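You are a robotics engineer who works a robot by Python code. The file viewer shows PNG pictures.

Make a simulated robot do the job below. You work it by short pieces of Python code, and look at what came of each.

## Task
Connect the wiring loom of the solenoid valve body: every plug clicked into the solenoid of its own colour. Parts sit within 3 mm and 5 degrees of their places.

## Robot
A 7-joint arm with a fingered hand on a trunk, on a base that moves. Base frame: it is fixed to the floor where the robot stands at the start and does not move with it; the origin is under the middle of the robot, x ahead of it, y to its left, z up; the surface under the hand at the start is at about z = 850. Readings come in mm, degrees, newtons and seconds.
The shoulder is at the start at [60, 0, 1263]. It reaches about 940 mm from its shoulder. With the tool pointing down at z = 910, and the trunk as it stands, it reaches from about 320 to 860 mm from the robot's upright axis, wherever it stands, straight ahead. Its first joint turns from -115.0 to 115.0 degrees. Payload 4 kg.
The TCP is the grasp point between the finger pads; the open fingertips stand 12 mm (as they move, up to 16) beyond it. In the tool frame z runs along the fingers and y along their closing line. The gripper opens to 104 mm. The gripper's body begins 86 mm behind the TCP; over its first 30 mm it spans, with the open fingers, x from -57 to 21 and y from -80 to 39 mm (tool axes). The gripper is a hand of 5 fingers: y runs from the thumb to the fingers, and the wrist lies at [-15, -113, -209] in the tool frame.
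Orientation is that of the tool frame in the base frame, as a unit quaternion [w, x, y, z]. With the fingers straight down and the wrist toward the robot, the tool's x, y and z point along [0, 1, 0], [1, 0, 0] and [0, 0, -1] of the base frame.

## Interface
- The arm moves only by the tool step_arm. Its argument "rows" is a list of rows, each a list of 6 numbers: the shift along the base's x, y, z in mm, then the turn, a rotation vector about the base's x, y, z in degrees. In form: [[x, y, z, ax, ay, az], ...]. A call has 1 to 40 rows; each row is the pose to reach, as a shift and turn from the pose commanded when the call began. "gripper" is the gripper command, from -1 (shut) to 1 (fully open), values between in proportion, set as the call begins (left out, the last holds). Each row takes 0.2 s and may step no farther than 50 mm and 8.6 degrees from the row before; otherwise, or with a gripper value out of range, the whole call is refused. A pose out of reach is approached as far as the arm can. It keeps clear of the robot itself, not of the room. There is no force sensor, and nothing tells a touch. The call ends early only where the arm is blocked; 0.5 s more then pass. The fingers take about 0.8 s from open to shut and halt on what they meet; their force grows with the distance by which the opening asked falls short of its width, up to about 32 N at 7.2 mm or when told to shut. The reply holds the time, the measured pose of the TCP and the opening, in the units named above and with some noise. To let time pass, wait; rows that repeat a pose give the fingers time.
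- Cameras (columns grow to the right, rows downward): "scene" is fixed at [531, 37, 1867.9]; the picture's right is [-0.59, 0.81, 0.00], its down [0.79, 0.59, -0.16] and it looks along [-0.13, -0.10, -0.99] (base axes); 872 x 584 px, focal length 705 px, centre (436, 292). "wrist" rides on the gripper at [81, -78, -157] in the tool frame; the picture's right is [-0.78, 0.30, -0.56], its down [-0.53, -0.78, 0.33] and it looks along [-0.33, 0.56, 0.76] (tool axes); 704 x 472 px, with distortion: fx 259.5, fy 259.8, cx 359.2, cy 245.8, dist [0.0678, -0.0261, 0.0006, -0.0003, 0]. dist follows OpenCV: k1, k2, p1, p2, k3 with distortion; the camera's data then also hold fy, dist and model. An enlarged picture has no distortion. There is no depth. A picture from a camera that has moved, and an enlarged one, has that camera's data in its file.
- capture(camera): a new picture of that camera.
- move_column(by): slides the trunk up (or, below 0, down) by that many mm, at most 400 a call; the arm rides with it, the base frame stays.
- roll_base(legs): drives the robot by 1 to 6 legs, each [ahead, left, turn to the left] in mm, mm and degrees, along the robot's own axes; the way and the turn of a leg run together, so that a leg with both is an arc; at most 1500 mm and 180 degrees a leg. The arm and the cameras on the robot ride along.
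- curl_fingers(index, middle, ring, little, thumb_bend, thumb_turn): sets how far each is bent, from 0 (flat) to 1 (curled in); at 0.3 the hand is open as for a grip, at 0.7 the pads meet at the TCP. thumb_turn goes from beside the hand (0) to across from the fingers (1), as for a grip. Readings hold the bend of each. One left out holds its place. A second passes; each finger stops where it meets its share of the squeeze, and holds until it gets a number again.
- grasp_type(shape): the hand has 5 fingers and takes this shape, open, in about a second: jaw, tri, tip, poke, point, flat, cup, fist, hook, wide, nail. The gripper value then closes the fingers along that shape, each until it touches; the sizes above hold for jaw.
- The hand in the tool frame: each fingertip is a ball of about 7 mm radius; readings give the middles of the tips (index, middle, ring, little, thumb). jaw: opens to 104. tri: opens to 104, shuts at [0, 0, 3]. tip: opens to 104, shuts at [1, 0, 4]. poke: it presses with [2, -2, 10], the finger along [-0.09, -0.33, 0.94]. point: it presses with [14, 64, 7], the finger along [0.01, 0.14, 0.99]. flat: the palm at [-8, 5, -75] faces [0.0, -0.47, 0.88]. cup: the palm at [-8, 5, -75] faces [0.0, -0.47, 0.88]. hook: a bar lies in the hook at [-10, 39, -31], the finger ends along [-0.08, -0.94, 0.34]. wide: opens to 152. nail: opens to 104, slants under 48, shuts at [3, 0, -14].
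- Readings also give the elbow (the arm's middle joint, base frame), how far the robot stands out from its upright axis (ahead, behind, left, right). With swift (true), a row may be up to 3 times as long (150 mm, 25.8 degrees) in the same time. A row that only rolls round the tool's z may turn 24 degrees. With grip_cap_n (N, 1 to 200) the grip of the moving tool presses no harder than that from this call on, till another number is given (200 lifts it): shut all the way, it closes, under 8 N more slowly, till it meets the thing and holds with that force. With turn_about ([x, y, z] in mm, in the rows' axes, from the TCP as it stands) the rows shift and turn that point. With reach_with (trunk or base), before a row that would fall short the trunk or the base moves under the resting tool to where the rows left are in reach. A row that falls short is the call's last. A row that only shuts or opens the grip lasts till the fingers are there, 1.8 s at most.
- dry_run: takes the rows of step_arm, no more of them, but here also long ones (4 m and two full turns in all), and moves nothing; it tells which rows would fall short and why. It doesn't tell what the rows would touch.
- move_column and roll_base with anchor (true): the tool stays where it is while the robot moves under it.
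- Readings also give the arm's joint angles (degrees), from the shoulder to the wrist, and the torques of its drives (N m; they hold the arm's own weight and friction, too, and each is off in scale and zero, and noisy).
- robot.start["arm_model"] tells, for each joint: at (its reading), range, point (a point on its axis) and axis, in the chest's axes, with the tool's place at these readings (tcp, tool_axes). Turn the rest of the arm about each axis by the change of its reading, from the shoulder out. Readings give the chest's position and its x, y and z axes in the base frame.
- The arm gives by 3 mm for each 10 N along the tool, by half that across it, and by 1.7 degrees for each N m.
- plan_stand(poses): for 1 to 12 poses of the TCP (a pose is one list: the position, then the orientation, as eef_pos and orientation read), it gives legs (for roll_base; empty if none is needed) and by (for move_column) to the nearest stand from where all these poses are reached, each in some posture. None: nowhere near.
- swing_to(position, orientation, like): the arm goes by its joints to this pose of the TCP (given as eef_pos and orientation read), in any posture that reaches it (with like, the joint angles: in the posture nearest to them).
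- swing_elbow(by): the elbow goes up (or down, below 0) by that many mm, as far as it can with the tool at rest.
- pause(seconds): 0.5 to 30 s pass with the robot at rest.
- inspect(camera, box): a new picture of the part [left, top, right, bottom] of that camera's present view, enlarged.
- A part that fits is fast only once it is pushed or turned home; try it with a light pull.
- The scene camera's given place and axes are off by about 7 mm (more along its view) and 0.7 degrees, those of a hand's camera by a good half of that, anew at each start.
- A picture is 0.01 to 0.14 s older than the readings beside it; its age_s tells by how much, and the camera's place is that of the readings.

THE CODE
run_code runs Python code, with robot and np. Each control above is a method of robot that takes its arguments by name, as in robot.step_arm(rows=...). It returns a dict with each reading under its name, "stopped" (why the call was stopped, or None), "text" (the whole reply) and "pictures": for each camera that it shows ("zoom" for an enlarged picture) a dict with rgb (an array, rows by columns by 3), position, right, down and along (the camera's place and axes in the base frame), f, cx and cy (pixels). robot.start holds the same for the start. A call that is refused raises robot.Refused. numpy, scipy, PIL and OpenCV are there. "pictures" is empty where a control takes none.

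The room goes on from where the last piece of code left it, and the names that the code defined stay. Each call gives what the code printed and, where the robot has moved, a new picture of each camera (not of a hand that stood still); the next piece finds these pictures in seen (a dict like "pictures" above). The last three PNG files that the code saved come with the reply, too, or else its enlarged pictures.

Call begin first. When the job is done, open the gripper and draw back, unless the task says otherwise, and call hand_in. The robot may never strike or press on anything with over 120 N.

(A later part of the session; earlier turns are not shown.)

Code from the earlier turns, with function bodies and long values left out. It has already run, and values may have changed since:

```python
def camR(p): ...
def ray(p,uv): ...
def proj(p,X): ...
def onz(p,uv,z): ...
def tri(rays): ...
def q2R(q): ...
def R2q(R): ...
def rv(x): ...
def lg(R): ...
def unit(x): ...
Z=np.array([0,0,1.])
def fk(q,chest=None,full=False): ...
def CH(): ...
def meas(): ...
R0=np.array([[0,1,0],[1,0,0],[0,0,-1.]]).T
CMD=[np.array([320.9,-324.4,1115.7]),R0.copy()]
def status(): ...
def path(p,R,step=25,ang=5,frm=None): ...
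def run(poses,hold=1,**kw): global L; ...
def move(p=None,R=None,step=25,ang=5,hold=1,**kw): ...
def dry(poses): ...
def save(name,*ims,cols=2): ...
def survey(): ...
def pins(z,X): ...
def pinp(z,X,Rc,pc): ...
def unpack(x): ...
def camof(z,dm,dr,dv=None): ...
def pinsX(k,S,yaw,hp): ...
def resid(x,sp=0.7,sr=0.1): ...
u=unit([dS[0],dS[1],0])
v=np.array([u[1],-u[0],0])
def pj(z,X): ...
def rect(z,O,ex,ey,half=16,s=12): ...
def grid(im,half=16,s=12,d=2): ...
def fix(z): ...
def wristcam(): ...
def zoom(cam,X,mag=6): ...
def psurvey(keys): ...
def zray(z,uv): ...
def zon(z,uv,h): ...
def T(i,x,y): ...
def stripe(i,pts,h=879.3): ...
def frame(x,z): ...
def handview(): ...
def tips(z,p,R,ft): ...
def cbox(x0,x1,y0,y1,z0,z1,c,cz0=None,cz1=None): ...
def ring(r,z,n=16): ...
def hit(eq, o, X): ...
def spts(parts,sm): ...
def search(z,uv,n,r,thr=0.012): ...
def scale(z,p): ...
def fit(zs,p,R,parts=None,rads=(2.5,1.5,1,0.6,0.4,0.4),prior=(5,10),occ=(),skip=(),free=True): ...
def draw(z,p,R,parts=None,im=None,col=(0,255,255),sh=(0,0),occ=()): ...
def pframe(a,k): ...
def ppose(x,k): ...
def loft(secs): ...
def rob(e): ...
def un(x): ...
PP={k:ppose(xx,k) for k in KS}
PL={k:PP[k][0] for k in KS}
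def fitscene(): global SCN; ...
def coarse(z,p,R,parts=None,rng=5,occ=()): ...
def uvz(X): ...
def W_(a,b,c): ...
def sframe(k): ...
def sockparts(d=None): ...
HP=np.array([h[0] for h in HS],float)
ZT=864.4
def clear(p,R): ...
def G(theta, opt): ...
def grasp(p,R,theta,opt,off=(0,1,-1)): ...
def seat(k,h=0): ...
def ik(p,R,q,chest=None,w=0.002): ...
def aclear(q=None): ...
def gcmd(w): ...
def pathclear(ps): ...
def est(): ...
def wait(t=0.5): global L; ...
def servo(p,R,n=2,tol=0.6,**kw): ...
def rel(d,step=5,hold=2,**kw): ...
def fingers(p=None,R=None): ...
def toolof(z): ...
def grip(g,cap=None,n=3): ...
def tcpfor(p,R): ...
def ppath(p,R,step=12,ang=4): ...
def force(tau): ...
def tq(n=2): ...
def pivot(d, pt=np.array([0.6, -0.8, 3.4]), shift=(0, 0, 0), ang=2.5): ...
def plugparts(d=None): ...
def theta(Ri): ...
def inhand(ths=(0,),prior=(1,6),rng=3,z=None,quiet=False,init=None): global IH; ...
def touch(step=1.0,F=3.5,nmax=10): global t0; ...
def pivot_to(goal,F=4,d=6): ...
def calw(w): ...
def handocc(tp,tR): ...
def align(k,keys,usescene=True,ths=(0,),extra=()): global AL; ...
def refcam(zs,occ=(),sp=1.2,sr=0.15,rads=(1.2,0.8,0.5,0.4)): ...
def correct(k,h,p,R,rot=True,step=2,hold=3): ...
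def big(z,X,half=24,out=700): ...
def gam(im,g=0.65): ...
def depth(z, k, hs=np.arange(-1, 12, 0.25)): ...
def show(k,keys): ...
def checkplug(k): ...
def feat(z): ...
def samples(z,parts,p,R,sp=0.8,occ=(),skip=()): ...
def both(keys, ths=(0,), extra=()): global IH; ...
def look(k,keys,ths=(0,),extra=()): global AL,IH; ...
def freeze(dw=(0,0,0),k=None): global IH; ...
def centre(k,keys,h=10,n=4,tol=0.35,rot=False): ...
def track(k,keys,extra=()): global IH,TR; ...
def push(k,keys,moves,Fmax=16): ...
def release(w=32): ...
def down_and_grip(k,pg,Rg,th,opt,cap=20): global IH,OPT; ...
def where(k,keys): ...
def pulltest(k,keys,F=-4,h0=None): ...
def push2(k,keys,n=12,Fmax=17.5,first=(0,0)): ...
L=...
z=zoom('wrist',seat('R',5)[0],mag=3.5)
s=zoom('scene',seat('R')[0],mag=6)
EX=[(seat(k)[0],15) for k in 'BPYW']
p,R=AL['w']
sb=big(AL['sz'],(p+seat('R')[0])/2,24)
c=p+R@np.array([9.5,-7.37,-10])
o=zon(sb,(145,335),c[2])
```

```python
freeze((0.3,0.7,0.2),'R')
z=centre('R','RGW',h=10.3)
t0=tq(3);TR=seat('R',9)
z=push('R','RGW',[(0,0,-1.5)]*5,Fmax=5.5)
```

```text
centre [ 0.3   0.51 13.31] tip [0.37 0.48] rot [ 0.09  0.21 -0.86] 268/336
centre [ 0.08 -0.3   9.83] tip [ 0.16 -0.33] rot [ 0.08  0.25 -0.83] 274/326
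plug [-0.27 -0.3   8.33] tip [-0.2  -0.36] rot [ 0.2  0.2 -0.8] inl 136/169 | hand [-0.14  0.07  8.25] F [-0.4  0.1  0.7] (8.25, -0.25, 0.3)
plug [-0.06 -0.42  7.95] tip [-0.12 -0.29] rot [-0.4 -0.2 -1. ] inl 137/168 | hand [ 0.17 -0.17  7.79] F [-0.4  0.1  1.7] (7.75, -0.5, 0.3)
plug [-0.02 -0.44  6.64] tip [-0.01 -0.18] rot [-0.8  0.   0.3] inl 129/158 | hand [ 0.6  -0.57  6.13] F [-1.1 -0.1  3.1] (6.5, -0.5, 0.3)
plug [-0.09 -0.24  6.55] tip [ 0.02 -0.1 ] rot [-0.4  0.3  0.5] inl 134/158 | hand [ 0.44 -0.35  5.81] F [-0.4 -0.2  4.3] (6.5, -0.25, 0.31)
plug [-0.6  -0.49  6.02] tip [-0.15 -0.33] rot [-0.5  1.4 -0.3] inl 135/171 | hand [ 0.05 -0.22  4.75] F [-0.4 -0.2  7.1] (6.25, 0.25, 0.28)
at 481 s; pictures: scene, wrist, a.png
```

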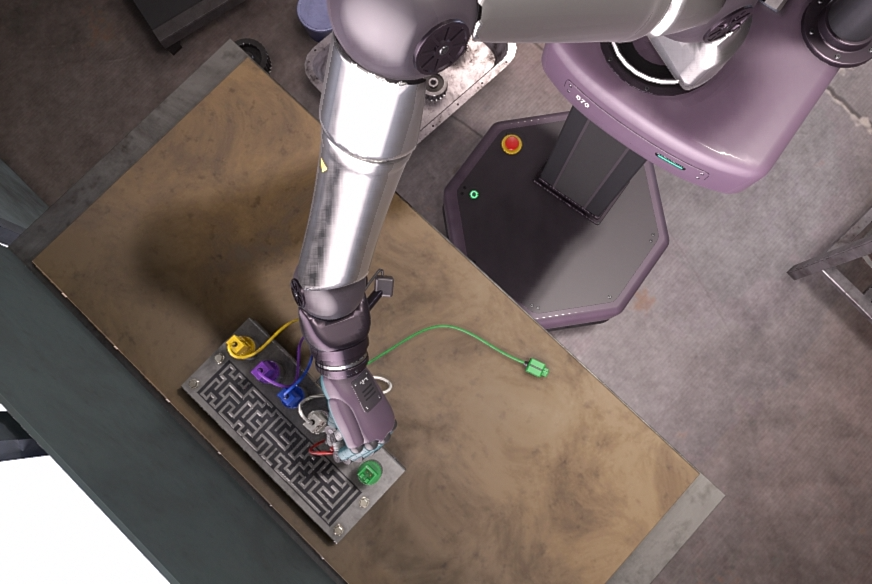

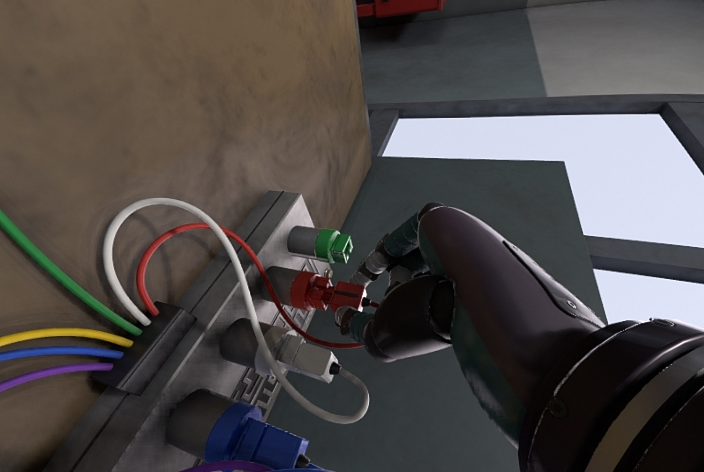

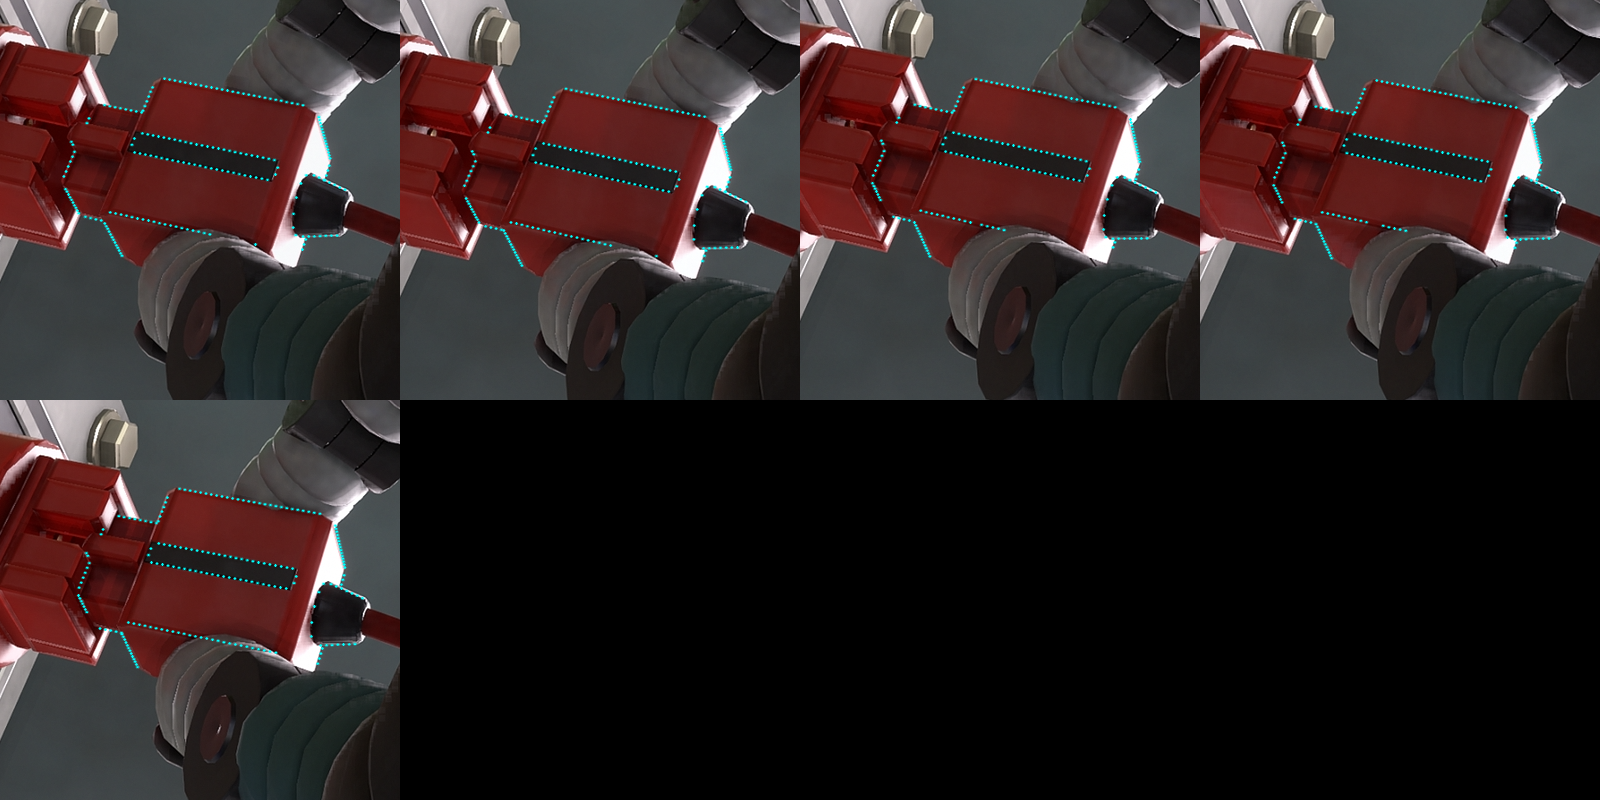

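```python
z=push2('R','RGW',Fmax=15.5,first=(0.2,0.1))
```

```text
plug [-0.19 -0.32  5.08] tip [0.07 0.26] rot [-1.7  0.8 -0.4] inl 118/157 | hand [ 0.22 -0.77  3.75] F [-0.5 -0.   8.7]
plug [-0.44 -0.51  4.54] tip [0.05 0.17] rot [-2.1  1.5 -0.6] inl 128/166 | hand [-0.04 -0.79  3.03] F [-0.6 -1.   9.6]
plug [-0.26 -0.29  4.13] tip [-0.04 -0.02] rot [-0.8  0.7 -0.3] inl 130/158 | hand [ 0.19 -0.48  2.69] F [ 0.2  0.2 12. ]
plug [-0.44 -0.57  3.73] tip [-0.3 -0.6] rot [ 0.1  0.4 -0.3] inl 129/158 | hand [ 0.3  -0.19  2.24] F [-0.5 -1.7 12.3]
plug [0.17 0.44 0.38] tip [0.13 0.08] rot [ 1.1 -0.1  0.3] inl 114/167 | hand [ 0.59  0.1  -0.73] F [-0.5 -1.7  9.1]
plug [0.26 0.11 0.12] tip [0.25 0.23] rot [-0.4 -0.   1.1] inl 116/158 | hand [ 0.49 -0.41 -1.33] F [-0.  -1.  11.9]
plug [0.21 0.23 0.08] tip [0.34 0.43] rot [-0.6  0.4  0.5] inl 115/158 | hand [ 0.52 -0.29 -1.66] F [-0.4 -1.2 14.2]
plug [0.23 0.19 0.06] tip [0.32 0.43] rot [-0.7  0.3  0.6] inl 117/156 | hand [ 0.41 -0.44 -1.94] F [ 0.4 -0.3 16.1]
at 491 s; pictures: scene, wrist, a.png
```

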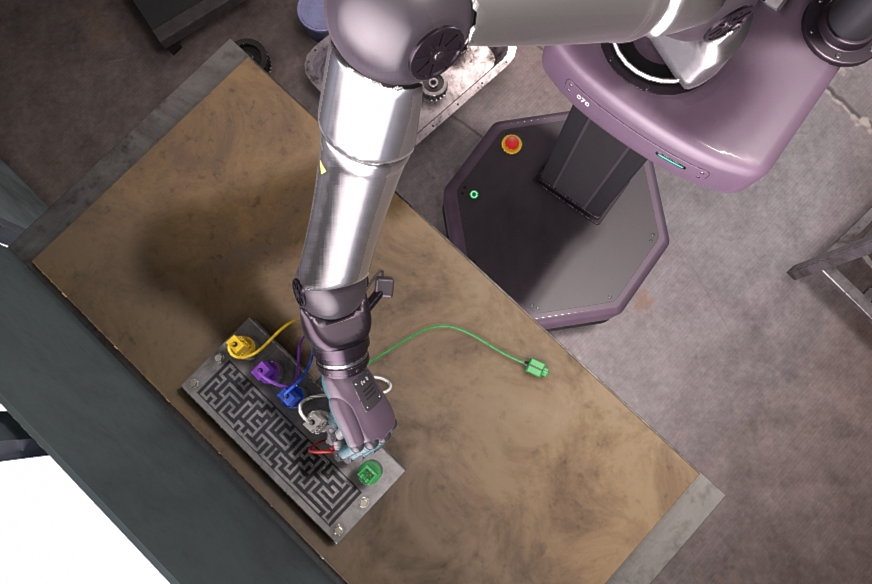

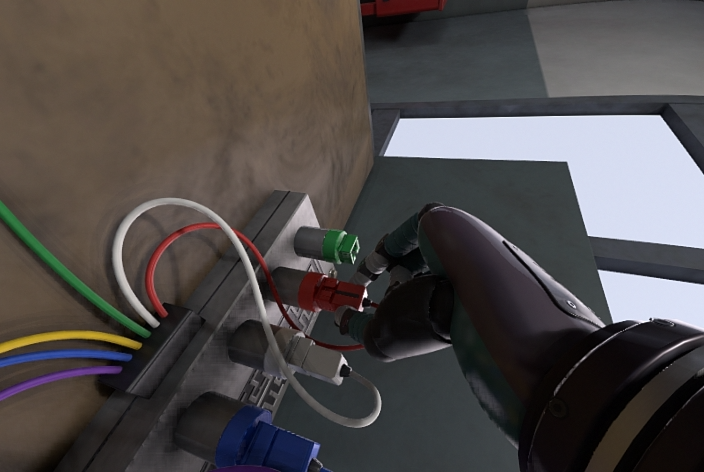

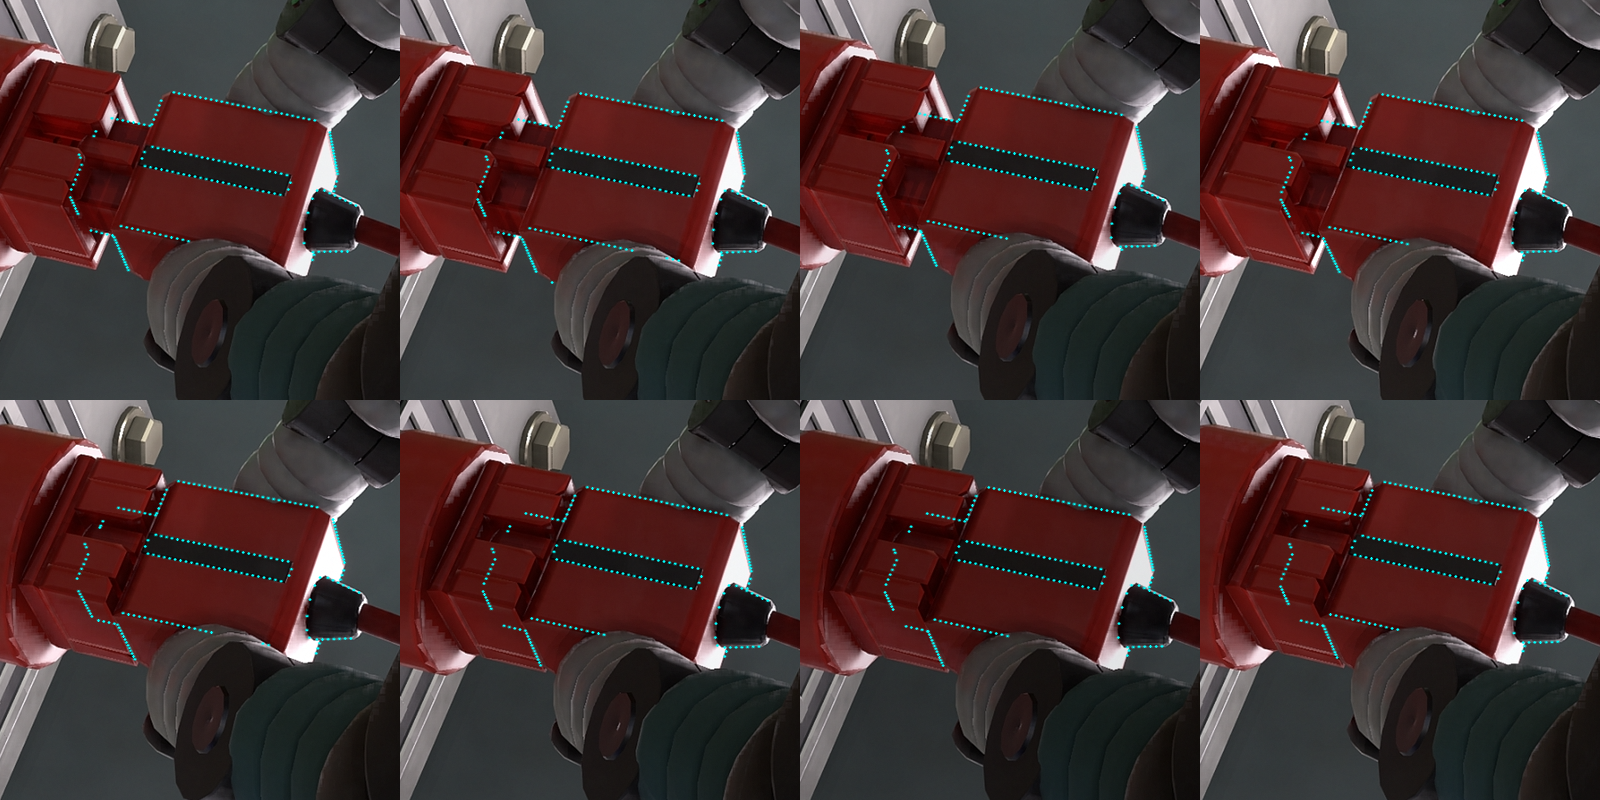

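```python
pulltest('R','RGW')
release(27);z=track('R','RGW');print(z['txt2'])
rel(-30*CMD[1][:,2],step=5,hold=0);rel(-30*CMD[1][:,2]+Z*20+20*u,step=12);status()
z=zoom('wrist',seat('R')[0],mag=4);save('b',gam(z['rgb']))
```

```text
plug [0.19 0.01 0.  ] tip [-0.   -0.12] rot [ 0.4 -0.6  1.2] inl 118/159 | hand [ 0.48 -0.43 -0.59] F [-0.9 -2.7  5.8]
plug [ 0.23 -0.04 -0.02] tip [ 0.14 -0.16] rot [ 0.4 -0.3  0.9] inl 110/158 | hand [ 0.49 -0.72  0.01] F [-0.6 -2.2  0.7]
plug [0.11 0.16 0.18] tip [-0.09 -0.65] rot [ 2.4 -0.7  2.1] inl 106/154 | hand [0.66 0.18 0.59] F [-1.3 -3.7 -4.2]
plug [0.33 0.41 0.23] tip [ 0.12 -0.34] rot [ 2.2 -0.7  2.1] inl 112/155 | hand [0.57 0.23 0.58] F [-1.1 -3.2 -4.9]
grip 26.0 [-0.7, 22.4, 5.9] [-0.5, -21.7, 3.1] [0.58, 0.94, 0.95, 0.96, 0.6, 1.0]
plug [0.04 0.19 0.13] tip [ 0.07 -0.46] rot [2.  0.1 0.9] inl 173/213 | hand [ 0.05 -0.17  1.48]
t 504.9 pos [ 598.2   -6.3 1031.8] err [ 0.6   1.36 -0.52] [ 0.02  0.1  -0.02] grip 25.8 q [27.2, 46.6, 14.3, 108.3, -82.2, -36.9, -29.4] stop None
at 505 s; pictures: scene, wrist, a.png, b.png
```

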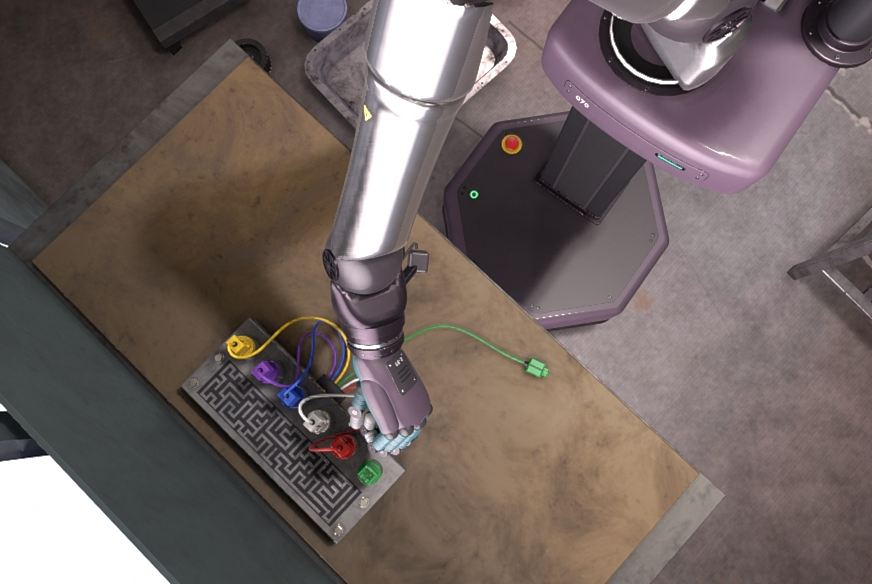

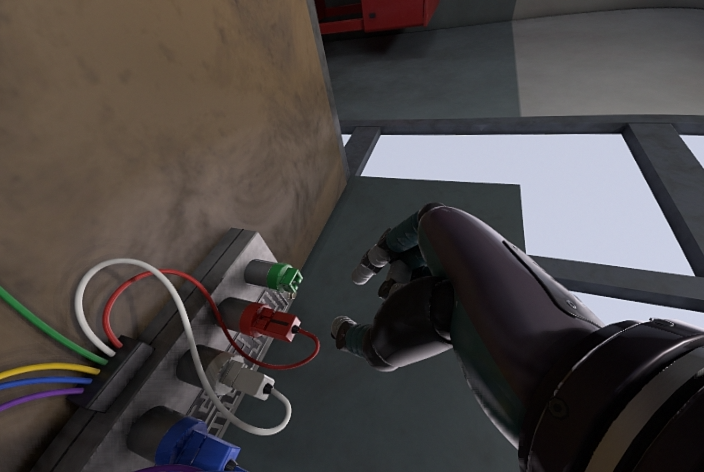

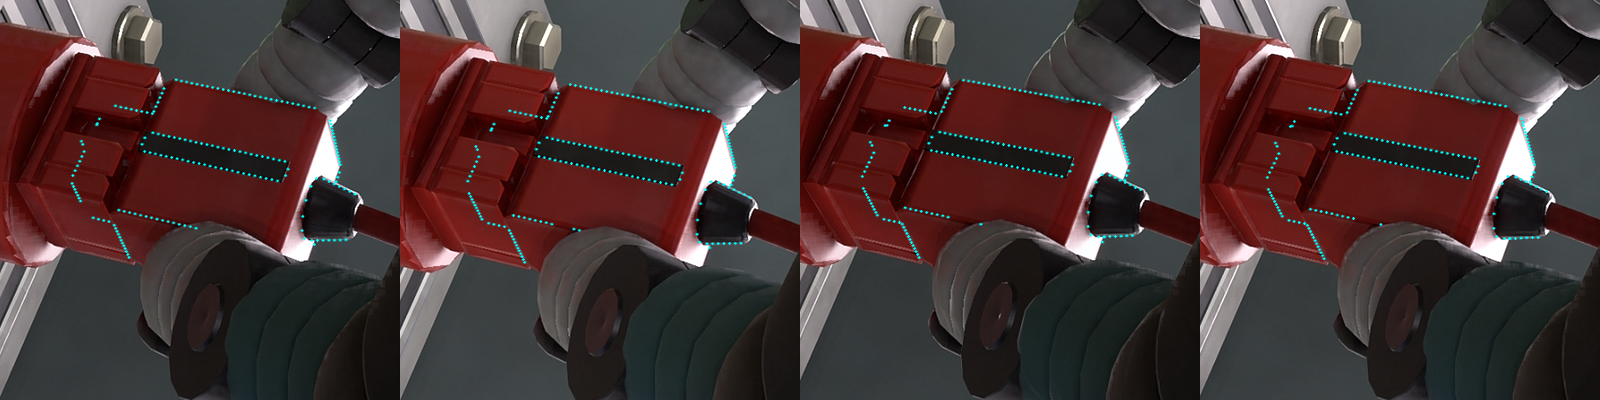

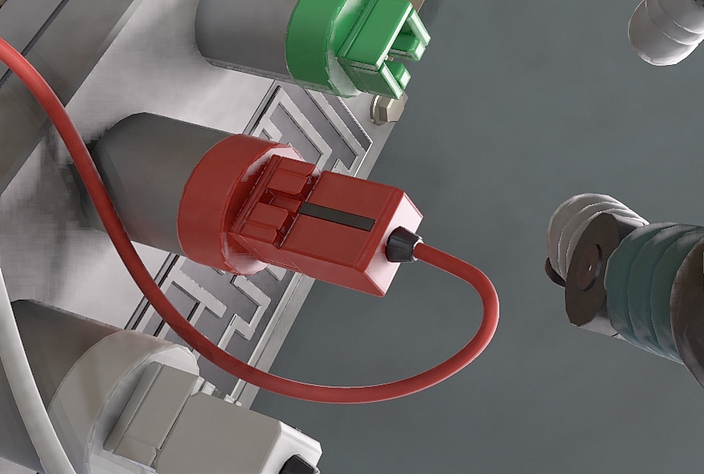

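```python
checkplug('G')
pg,Rg=grasp(*PP['G'],35,'A',off=(0,0.6,-1.0))
ps=path(W_(190,-170,1060),rv(lg(Rg@CMD[1].T)*0.5)@CMD[1]);ps+=path(pg+Z*120,Rg,frm=ps[-1]);ps+=path(pg+Z*40,Rg,step=15,frm=ps[-1])
print(pathclear(ps),clear(pg,Rg),dry(ps[::2]+[(pg,Rg)]).split('fingertips')[0])
run(ps,hold=2,gripper=gcmd(34));status();print(aclear(),L['elbow'])
z=zoom('wrist',PL['G'],mag=4);s=zoom('scene',PL['G'],mag=4);save('b',draw(z,*PP['G']),draw(s,*PP['G']))
aG=unit(u*np.cos(np.radians(45))+v*np.sin(np.radians(45)));PG2=(W_(205,-185,871.8),pframe(aG,Z))
p2,R2=grasp(*PG2,57,'B');print(clear(p2,R2),[uvz(p2+R2@c).round() for c in HP[-3:]],dry([(p2,R2)]).split('fingertips')[0])
```

```text
G moved [ 0.58 -0.26 -0.02] [-0.15 -1.15  0.22] 160 187
{'panel': (196, 0), 'table': (52, 2), 'body': 130, 'sock': (83, 1)} {'panel': (343, 15), 'table': (12, 2), 'body': 166, 'sock': (182, 15)} every row is in reach

t 511.1 pos [403.8 112.3 916.6] err [0.02 0.48 1.69] [ 0.15 -0.09  0.05] grip 30.7 q [32.5, 66.0, 21.6, 126.3, -49.2, -37.3, 21.6] stop None
forearm panel 412 table 172 [327.3, -174.8, 1404.3]
{'panel': (314, 1), 'table': (5, 20), 'body': 141, 'sock': (165, 6)} [array([  66., -222.,  971.]), array([   4., -226., 1001.]), array([   9., -259.,  894.])] every row is in reach
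at 511 s; pictures: scene, wrist, b.png
```

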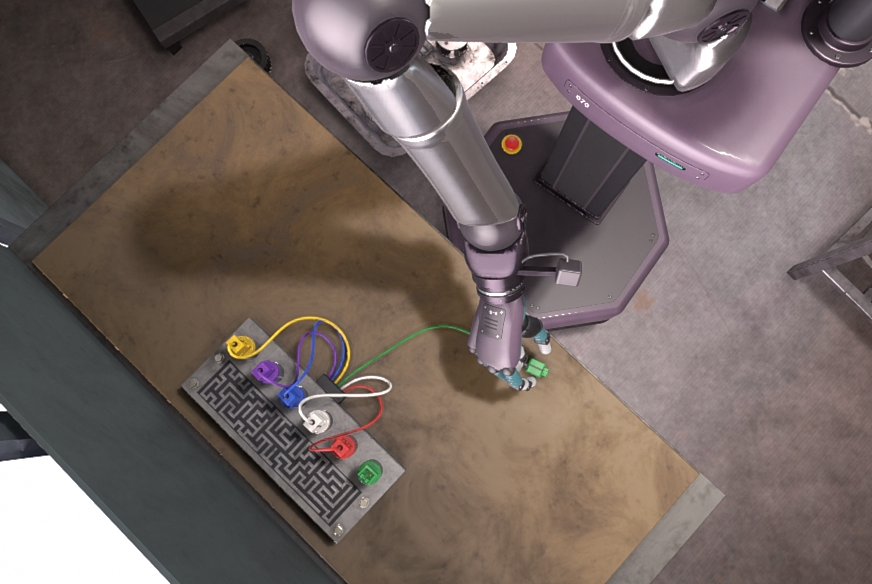

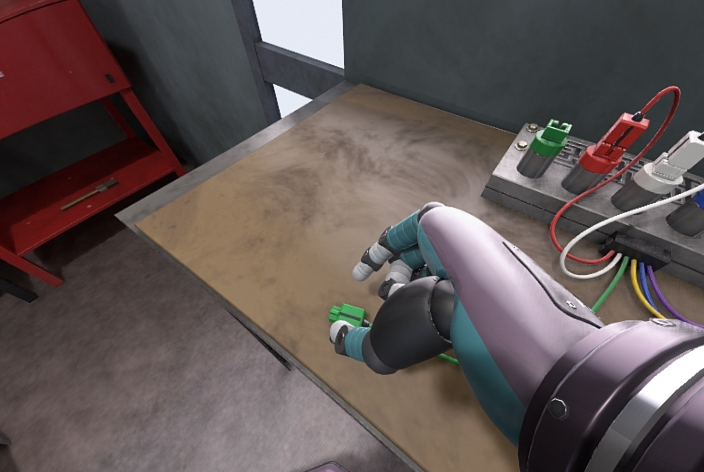

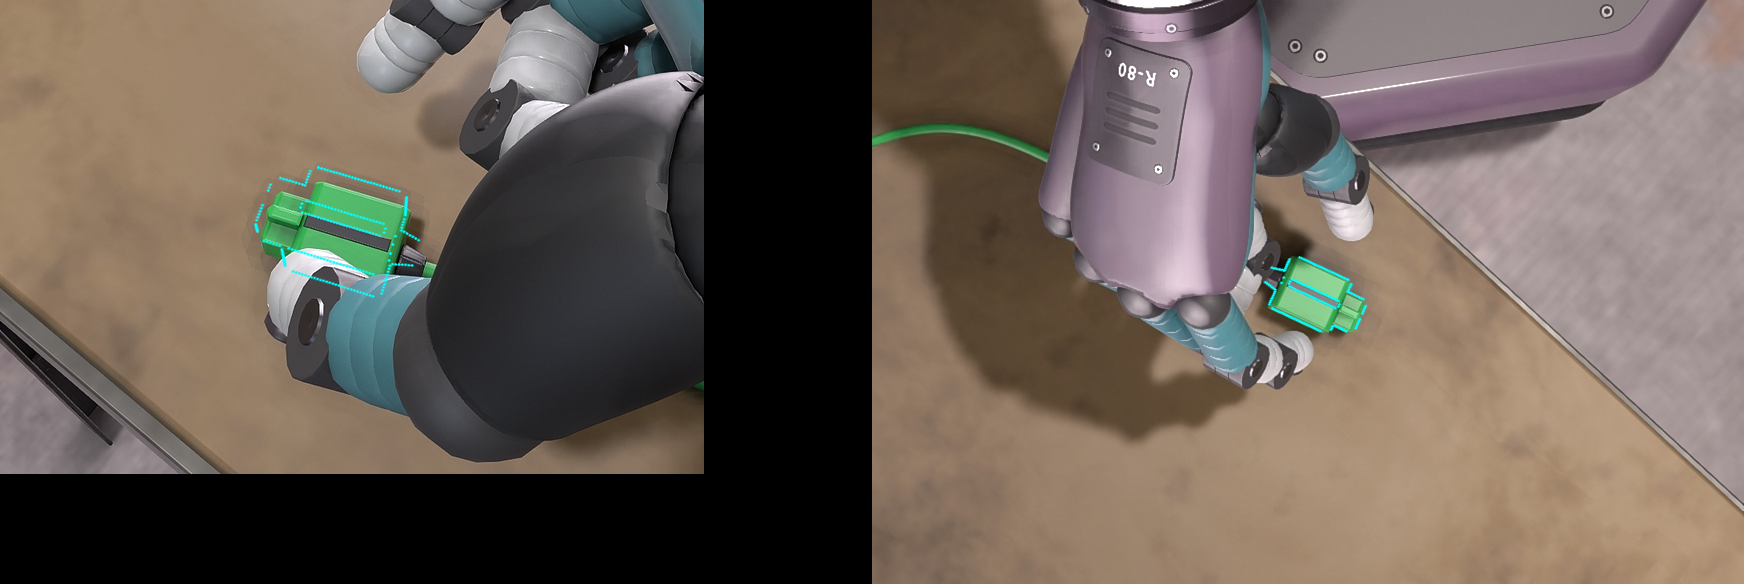

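```python
down_and_grip('G',pg,Rg,35,'A',cap=15)
ps=ppath(PG2[0]+Z*20,PG2[1]);print(pathclear(ps),dry(ps).split('fingertips')[0])
run(ps,hold=2);z=inhand();status()
run(ppath(PG2[0]+Z*4,PG2[1],step=5),hold=2)
touch(step=1.2,F=1.5,nmax=6)
grip(gcmd(34),None,4)
rel([0,0,25],step=6,hold=0);rel([0,0,60],step=20)
PP['G']=PG2;PL['G']=PG2[0];z=zoom('wrist',PL['G'],mag=4);s=zoom('scene',PL['G'],mag=4);save('b',draw(z,*PP['G']),draw(s,*PP['G']))
```

```text
servo err [-0.15 -0.32  0.08] [-0.2   0.47  0.06] cmd off [-0.42 -1.25 -1.22]
servo err [ 0.16 -0.23  0.03] [-0.37 -0.06  0.04] cmd off [-0.11  0.77 -0.81]
grip 13.8 [1.9, 12.6, 4.0] [1.2, -16.0, 2.6] [0.65, 0.97, 1.0, 1.0, 0.63, 1.0]
grip 14.0 [1.9, 12.6, 4.0] [1.2, -16.0, 2.6] [0.65, 1.0, 1.0, 1.0, 0.64, 1.0]
in hand [-1.13 -1.71  4.68] theta 34.7 w [ 0.01 -1.   -0.  ] tips in plug [-14.29   2.34   2.18] [14.3   2.98  0.66] inl 140/157
in hand [-1.55 -1.64  4.55] theta 34.3 w [-0.   -1.   -0.01] tips in plug [-14.25   2.46   2.43] [14.36  3.11  1.29] inl 146/158
{'panel': (309, 2), 'table': (34, 2), 'body': 133, 'sock': (156, 3)} every row is in reach

in hand [-1.22 -1.6   5.  ] theta 34.3 w [ 0.01 -1.    0.01] tips in plug [-14.17   2.61   2.2 ] [14.41  3.32  0.45] inl 146/158
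t 524.6 pos [474.2 123.1 896.5] err [-1.27 -0.33  0.06] [ 0.13 -0.04  0.1 ] grip 13.6 q [11.3, 78.6, 37.2, 121.7, 32.5, -79.3, 19.4] stop None
touch F [0.48 0.42 1.71] cmd plug z 868.6
grip 34.7 [-0.3, 25.0, 3.7] [0.9, -27.7, 3.8] [0.56, 0.93, 0.95, 0.96, 0.57, 1.0]
at 539 s; pictures: scene, wrist, a.png, b.png
```

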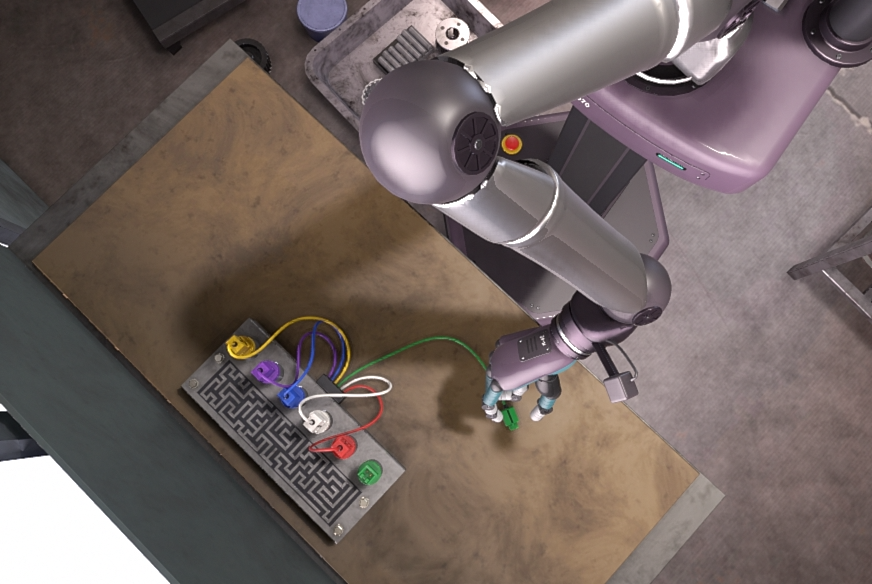

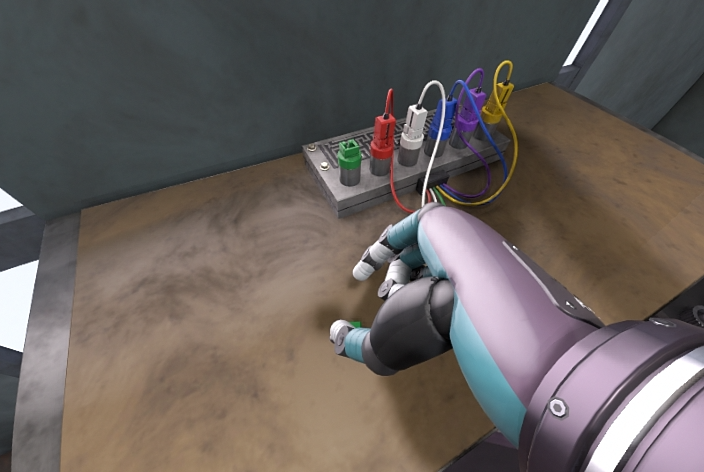

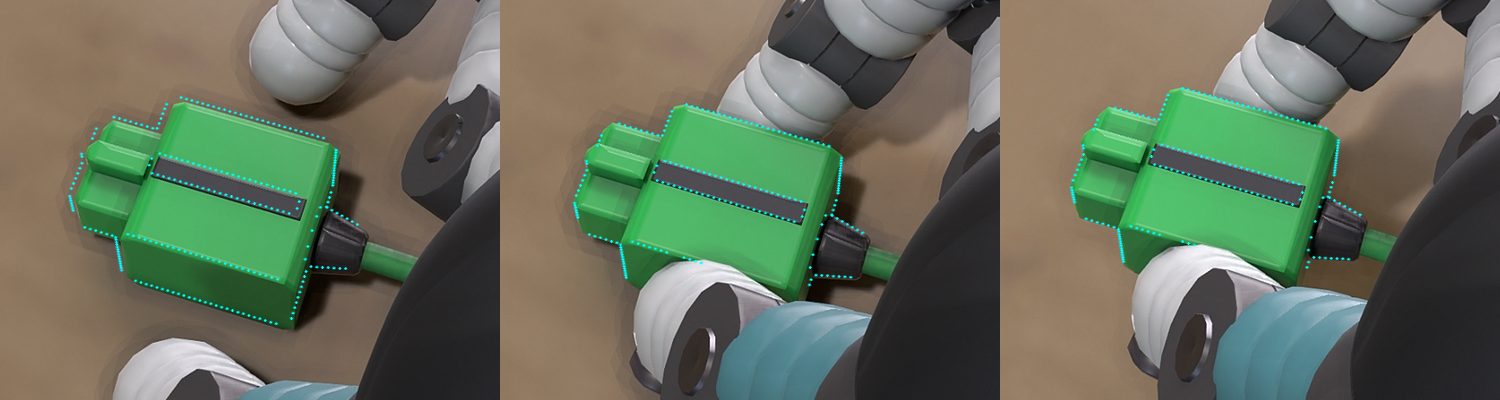

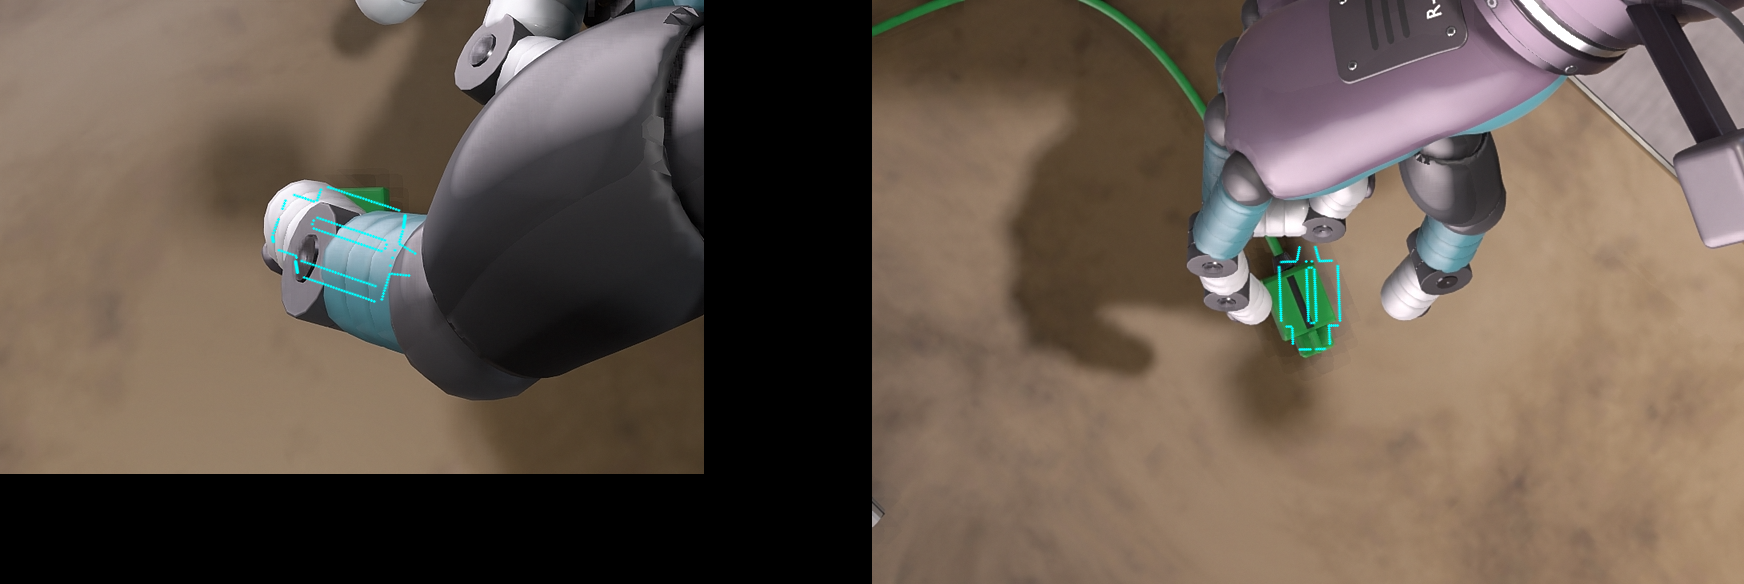

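```python
move(W_(190,-170,1040),rv([0,0,-10])@R0,hold=0);move(W_(130,-170,1040),rv([0,0,40])@R0,hold=3);status()
z=zoom('wrist',PL['G']);s=zoom('scene',PL['G'])
best=None
for d in (12,18,24):
    R=rv([0,0,d])@PG2[1];r=fit([z],coarse(z,PG2[0],R,rng=8),R,rads=(1.5,1,0.6,0.4),prior=((3,0.2,3),(0.5,5,0.5)))
    if best is None or r[2]['inl']>best[2]['inl']: best=r
p,R,inf=best;print(uvz(p),p,R[:,2],inf)
p2,R2,inf=fit([s],coarse(s,p,R,rng=4),R,rads=(1.5,1,0.6),prior=((3,0.1,3),(0.3,3,0.3)));print(p2,R2[:,2],inf)
save('a',draw(z,p,R),draw(s,p2,R2))
```

```text
t 544.5 pos [ 480.8   47.7 1040.5] err [ 0.32 -1.48  0.5 ] [-0.21  0.1  -0.05] grip 35.3 q [43.1, 40.1, 44.0, 121.1, 27.3, 3.8, -79.4] stop None
[ 202.77 -181.81  873.64] [478.39 122.87 873.64] [ 0.54  0.84 -0.01] {'n': 217, 'tot': 218, 'inl': 162, 'sd': array([0.03, 0.18, 0.07, 0.24, 0.07, 0.11]), 'sh': [[0.0, 0.0]]}
[479.97 123.55 873.39] [ 0.54  0.84 -0.  ] {'n': 180, 'tot': 180, 'inl': 124, 'sd': array([0.02, 0.1 , 0.03, 0.23, 0.1 , 0.13]), 'sh': [[0.0, 0.0]]}
at 545 s; pictures: scene, wrist, a.png
```

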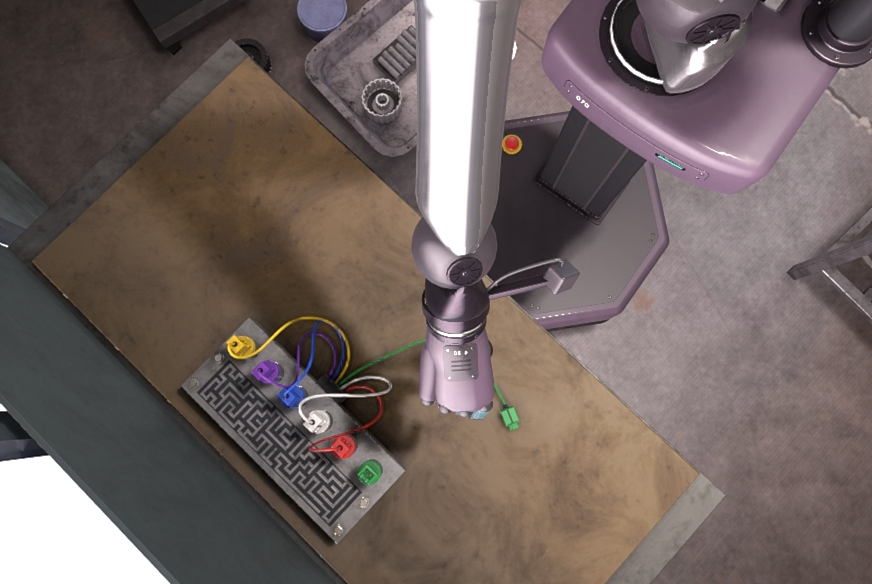

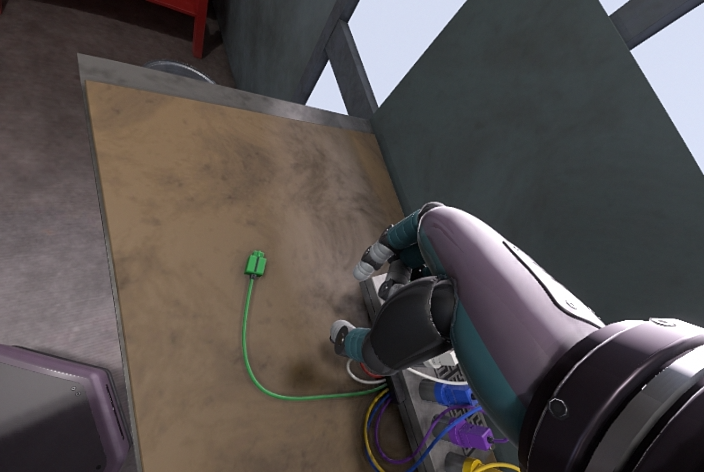

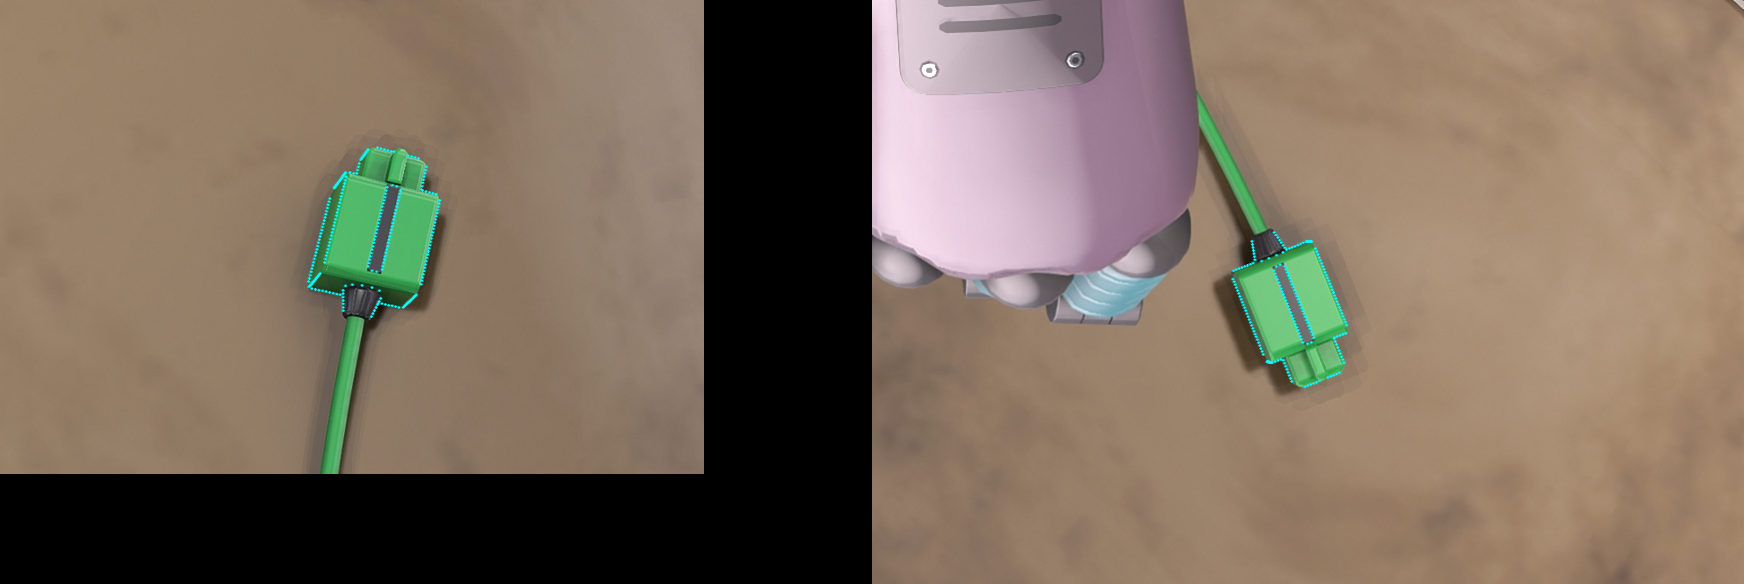

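```python
PP['G']=(np.array([479.3,123.3,871.8]),pframe([0.54,0.84,0],Z));PL['G']=PP['G'][0]
pg,Rg=grasp(*PP['G'],56,'B',off=(0,0.6,-3.5));print(clear(pg,Rg),[uvz(pg+Rg@c).round() for c in HP[-3:]])
Rv=rv([0,0,110])@R0
ps=path(W_(190,-190,1050),Rv,step=30,ang=8);ps+=path(pg+Z*130,Rg,frm=ps[-1],step=30,ang=8);ps+=path(pg+Z*40,Rg,step=20,frm=ps[-1])
print(pathclear(ps),len(ps),dry(ps+[(pg,Rg)]).split('fingertips')[0])
q=np.array(L['joint angles'])
for p,R in ps+[(pg,Rg)]: q,e=ik(p,R,q,w=0.02)
print('pick',q,e,aclear(q))
pv=grasp(W_(215,-130,883),pframe(-Z,unit(v+0.3*u)),56,'B');pi=grasp(*seat('G'),72,'B')
pp=path(pg+Z*50,Rg,frm=(pg,Rg));pp+=path(pv[0]+Z*30,pv[1],frm=pp[-1]);pp+=path(*pv,frm=pp[-1])
for p,R in pp: q,e=ik(p,R,q,w=0.02)
print('pivot',q,e,aclear(q),pathclear(pp))
for p,R in path(pi[0]+Z*30,pi[1],frm=pv)+[pi]: q,e=ik(p,R,q,w=0.02)
print('ins',q,e,aclear(q),clear(*pi))
```

```text
{'panel': (261, 19), 'table': (6, 2), 'body': 119, 'sock': (110, 19)} [array([  59., -169.,  973.]), array([   1., -151., 1003.]), array([  -8., -185.,  897.])]
{'panel': (240, 19), 'table': (46, 2), 'body': 130, 'sock': (128, 19)} 23 every row is in reach

pick [  57.63  106.8    62.95   88.86  -32.87   53.19 -172.  ] 0.011812772636710395 forearm panel 256 table 97
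pivot [ 11.74  93.62  43.67  41.85 -11.09  85.04 -81.  ] 0.0028686438235265236 forearm panel 76 table 145 {'panel': (81, 19), 'table': (24, 2), 'body': 68, 'sock': (32, 18)}
ins [ 22.08  86.28  45.69  34.74  -9.28  81.67 -83.04] 0.0031447599196000255 forearm panel 25 table 254 {'panel': (29, 19), 'table': (105, 2), 'body': 60, 'sock': (5, 1)}
at 545 s; pictures: scene, wrist
```

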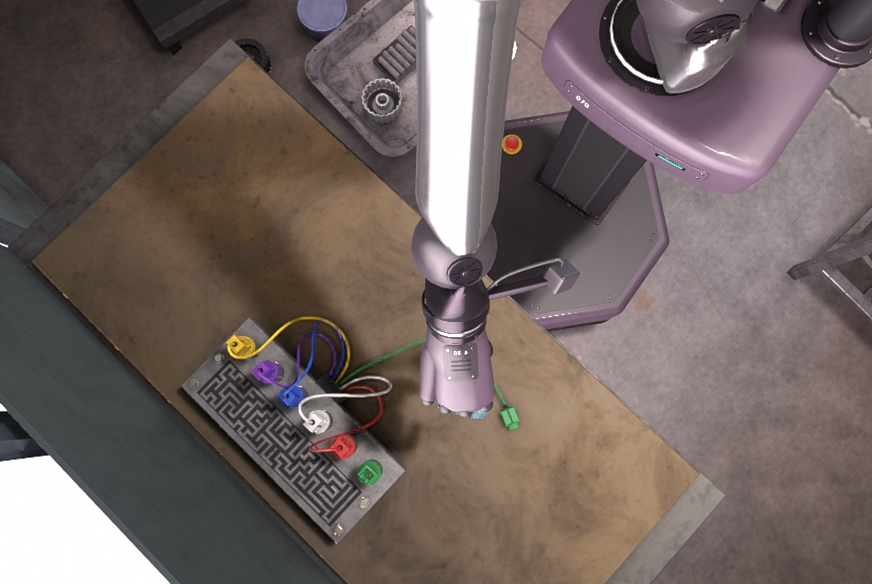

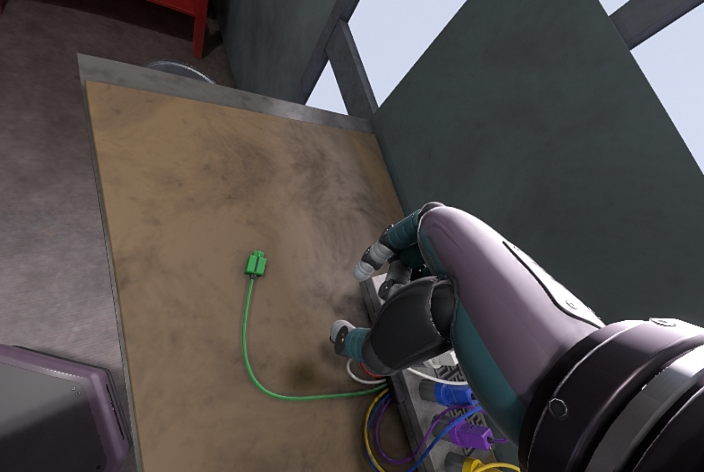

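```python
n=len(ps)-5
run(ps[:n],hold=1);status();print(aclear(),L['elbow'])
run(ps[n:],hold=2);status();print(aclear(),L['elbow']);print(dry([(pg+Z*10,Rg),(pg-Z*2,Rg)]).split('fingertips')[0])
z=zoom('wrist',PL['G'],mag=4);save('b',draw(z,*PP['G']))
```

```text
t 548.7 pos [ 477.1  118.6 1004.4] err [1.08 0.41 0.27] [-0.08 -0.04 -0.05] grip 35.3 q [59.0, 88.7, 68.0, 100.9, -20.5, 51.9, -165.9] stop None
forearm panel 256 table 228 [241.2, -302.2, 1267.7]
t 550.2 pos [475.4 118.5 913.9] err [-0.62  0.31 -0.23] [-0.07  0.15 -0.03] grip 35.3 q [60.8, 107.6, 69.3, 93.5, -40.0, 55.7, -163.1] stop None
forearm panel 257 table 138 [223.6, -291.1, 1155.6]
every row is in reach
at 550 s; pictures: scene, wrist, b.png
```

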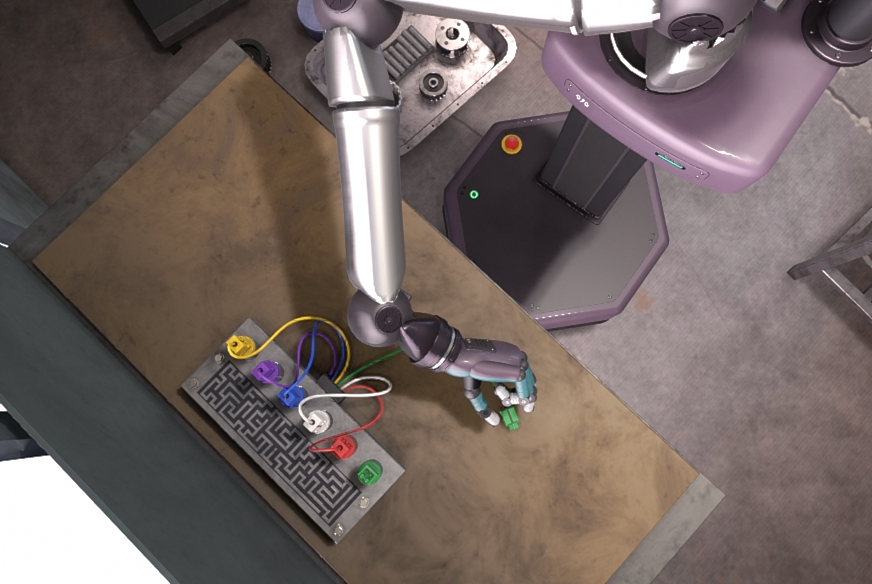

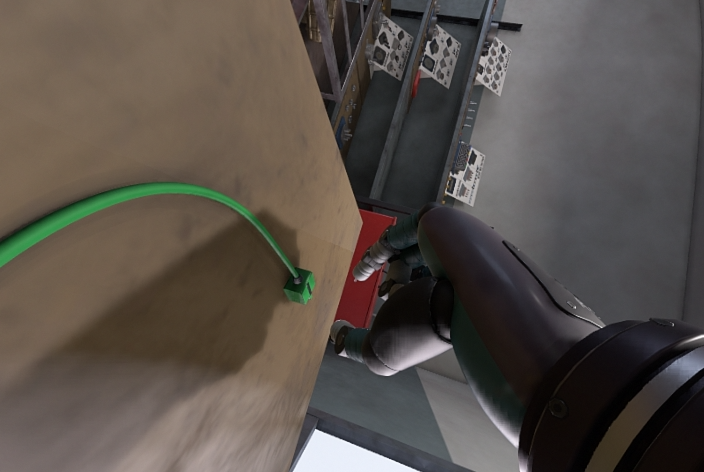

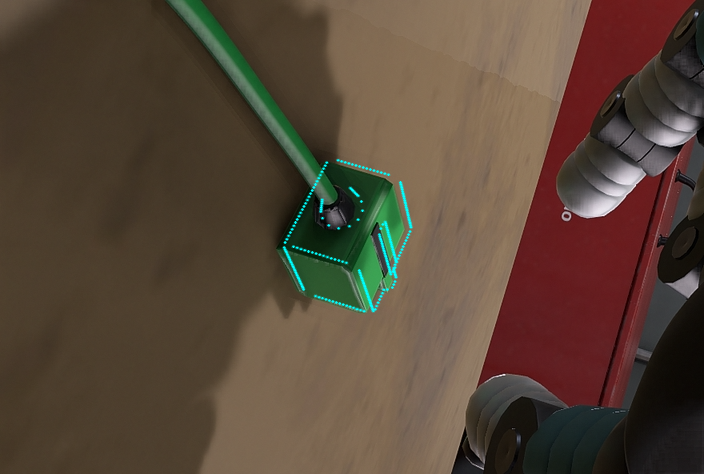

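```python
down_and_grip('G',pg,Rg,56,'B',cap=8);status();print(aclear())
kG=unit(v+0.6*u);PVP=W_(225,-165,ZT+19)
rel([0,0,20],hold=0)
ps=ppath(PVP+Z*35,pframe(-Z,kG));print(pathclear(ps),dry(ps[::2]).split('fingertips')[0])
run(ps,hold=2);status();print(aclear())
z=inhand(ths=(-4,0,4));save('b',z['im'])
```

```text
servo err [-0.28 -0.04 -0.17] [-0.15 -0.02 -0.12] cmd off [-0.1   1.01 -1.01]
servo err [-1.3   1.3  -0.72] [ 0.23 -0.29  0.35] cmd off [-1.11  1.49 -1.05]
grip 16.6 [0.0, 11.8, 4.3] [-0.6, -17.5, 1.8] [0.66, 1.0, 1.0, 1.0, 0.62, 1.0]
grip 16.6 [0.0, 11.8, 4.3] [-0.6, -17.5, 1.8] [0.66, 1.0, 1.0, 1.0, 0.62, 1.0]
in hand [-0.79 -3.4   4.56] theta 57.4 w [0.01 1.   0.01] tips in plug [15.21 -0.34 -0.62] [-14.11   1.15  -2.45] inl 107/122
in hand [-0.84 -3.08  4.61] theta 56.6 w [-0.02  1.    0.  ] tips in plug [15.53 -2.   -1.61] [-13.67  -0.5   -3.18] inl 87/107
t 558.3 pos [474.4 119.3 913.8] err [-0.51 -0.38  0.72] [-0.05 -0.13  0.27] grip 16.2 q [61.2, 108.9, 70.4, 93.3, -41.7, 56.9, -162.6] stop None
forearm panel 256 table 136
{'panel': (106, 19), 'table': (60, 2), 'body': 120, 'sock': (93, 18)} every row is in reach

t 564.8 pos [498.  146.9 922.8] err [-0.42  0.7   0.05] [-0.12 -0.29  0.05] grip 16.2 q [12.1, 91.4, 53.0, 51.0, -23.9, 88.7, -82.0] stop None
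forearm panel 101 table 182
in hand [-1.39 -3.16  4.79] theta 55.2 w [0.02 1.   0.03] tips in plug [15.68 -1.63 -2.13] [-13.98  -0.21  -2.85] inl 92/114
at 565 s; pictures: scene, wrist, a.png, b.png
```

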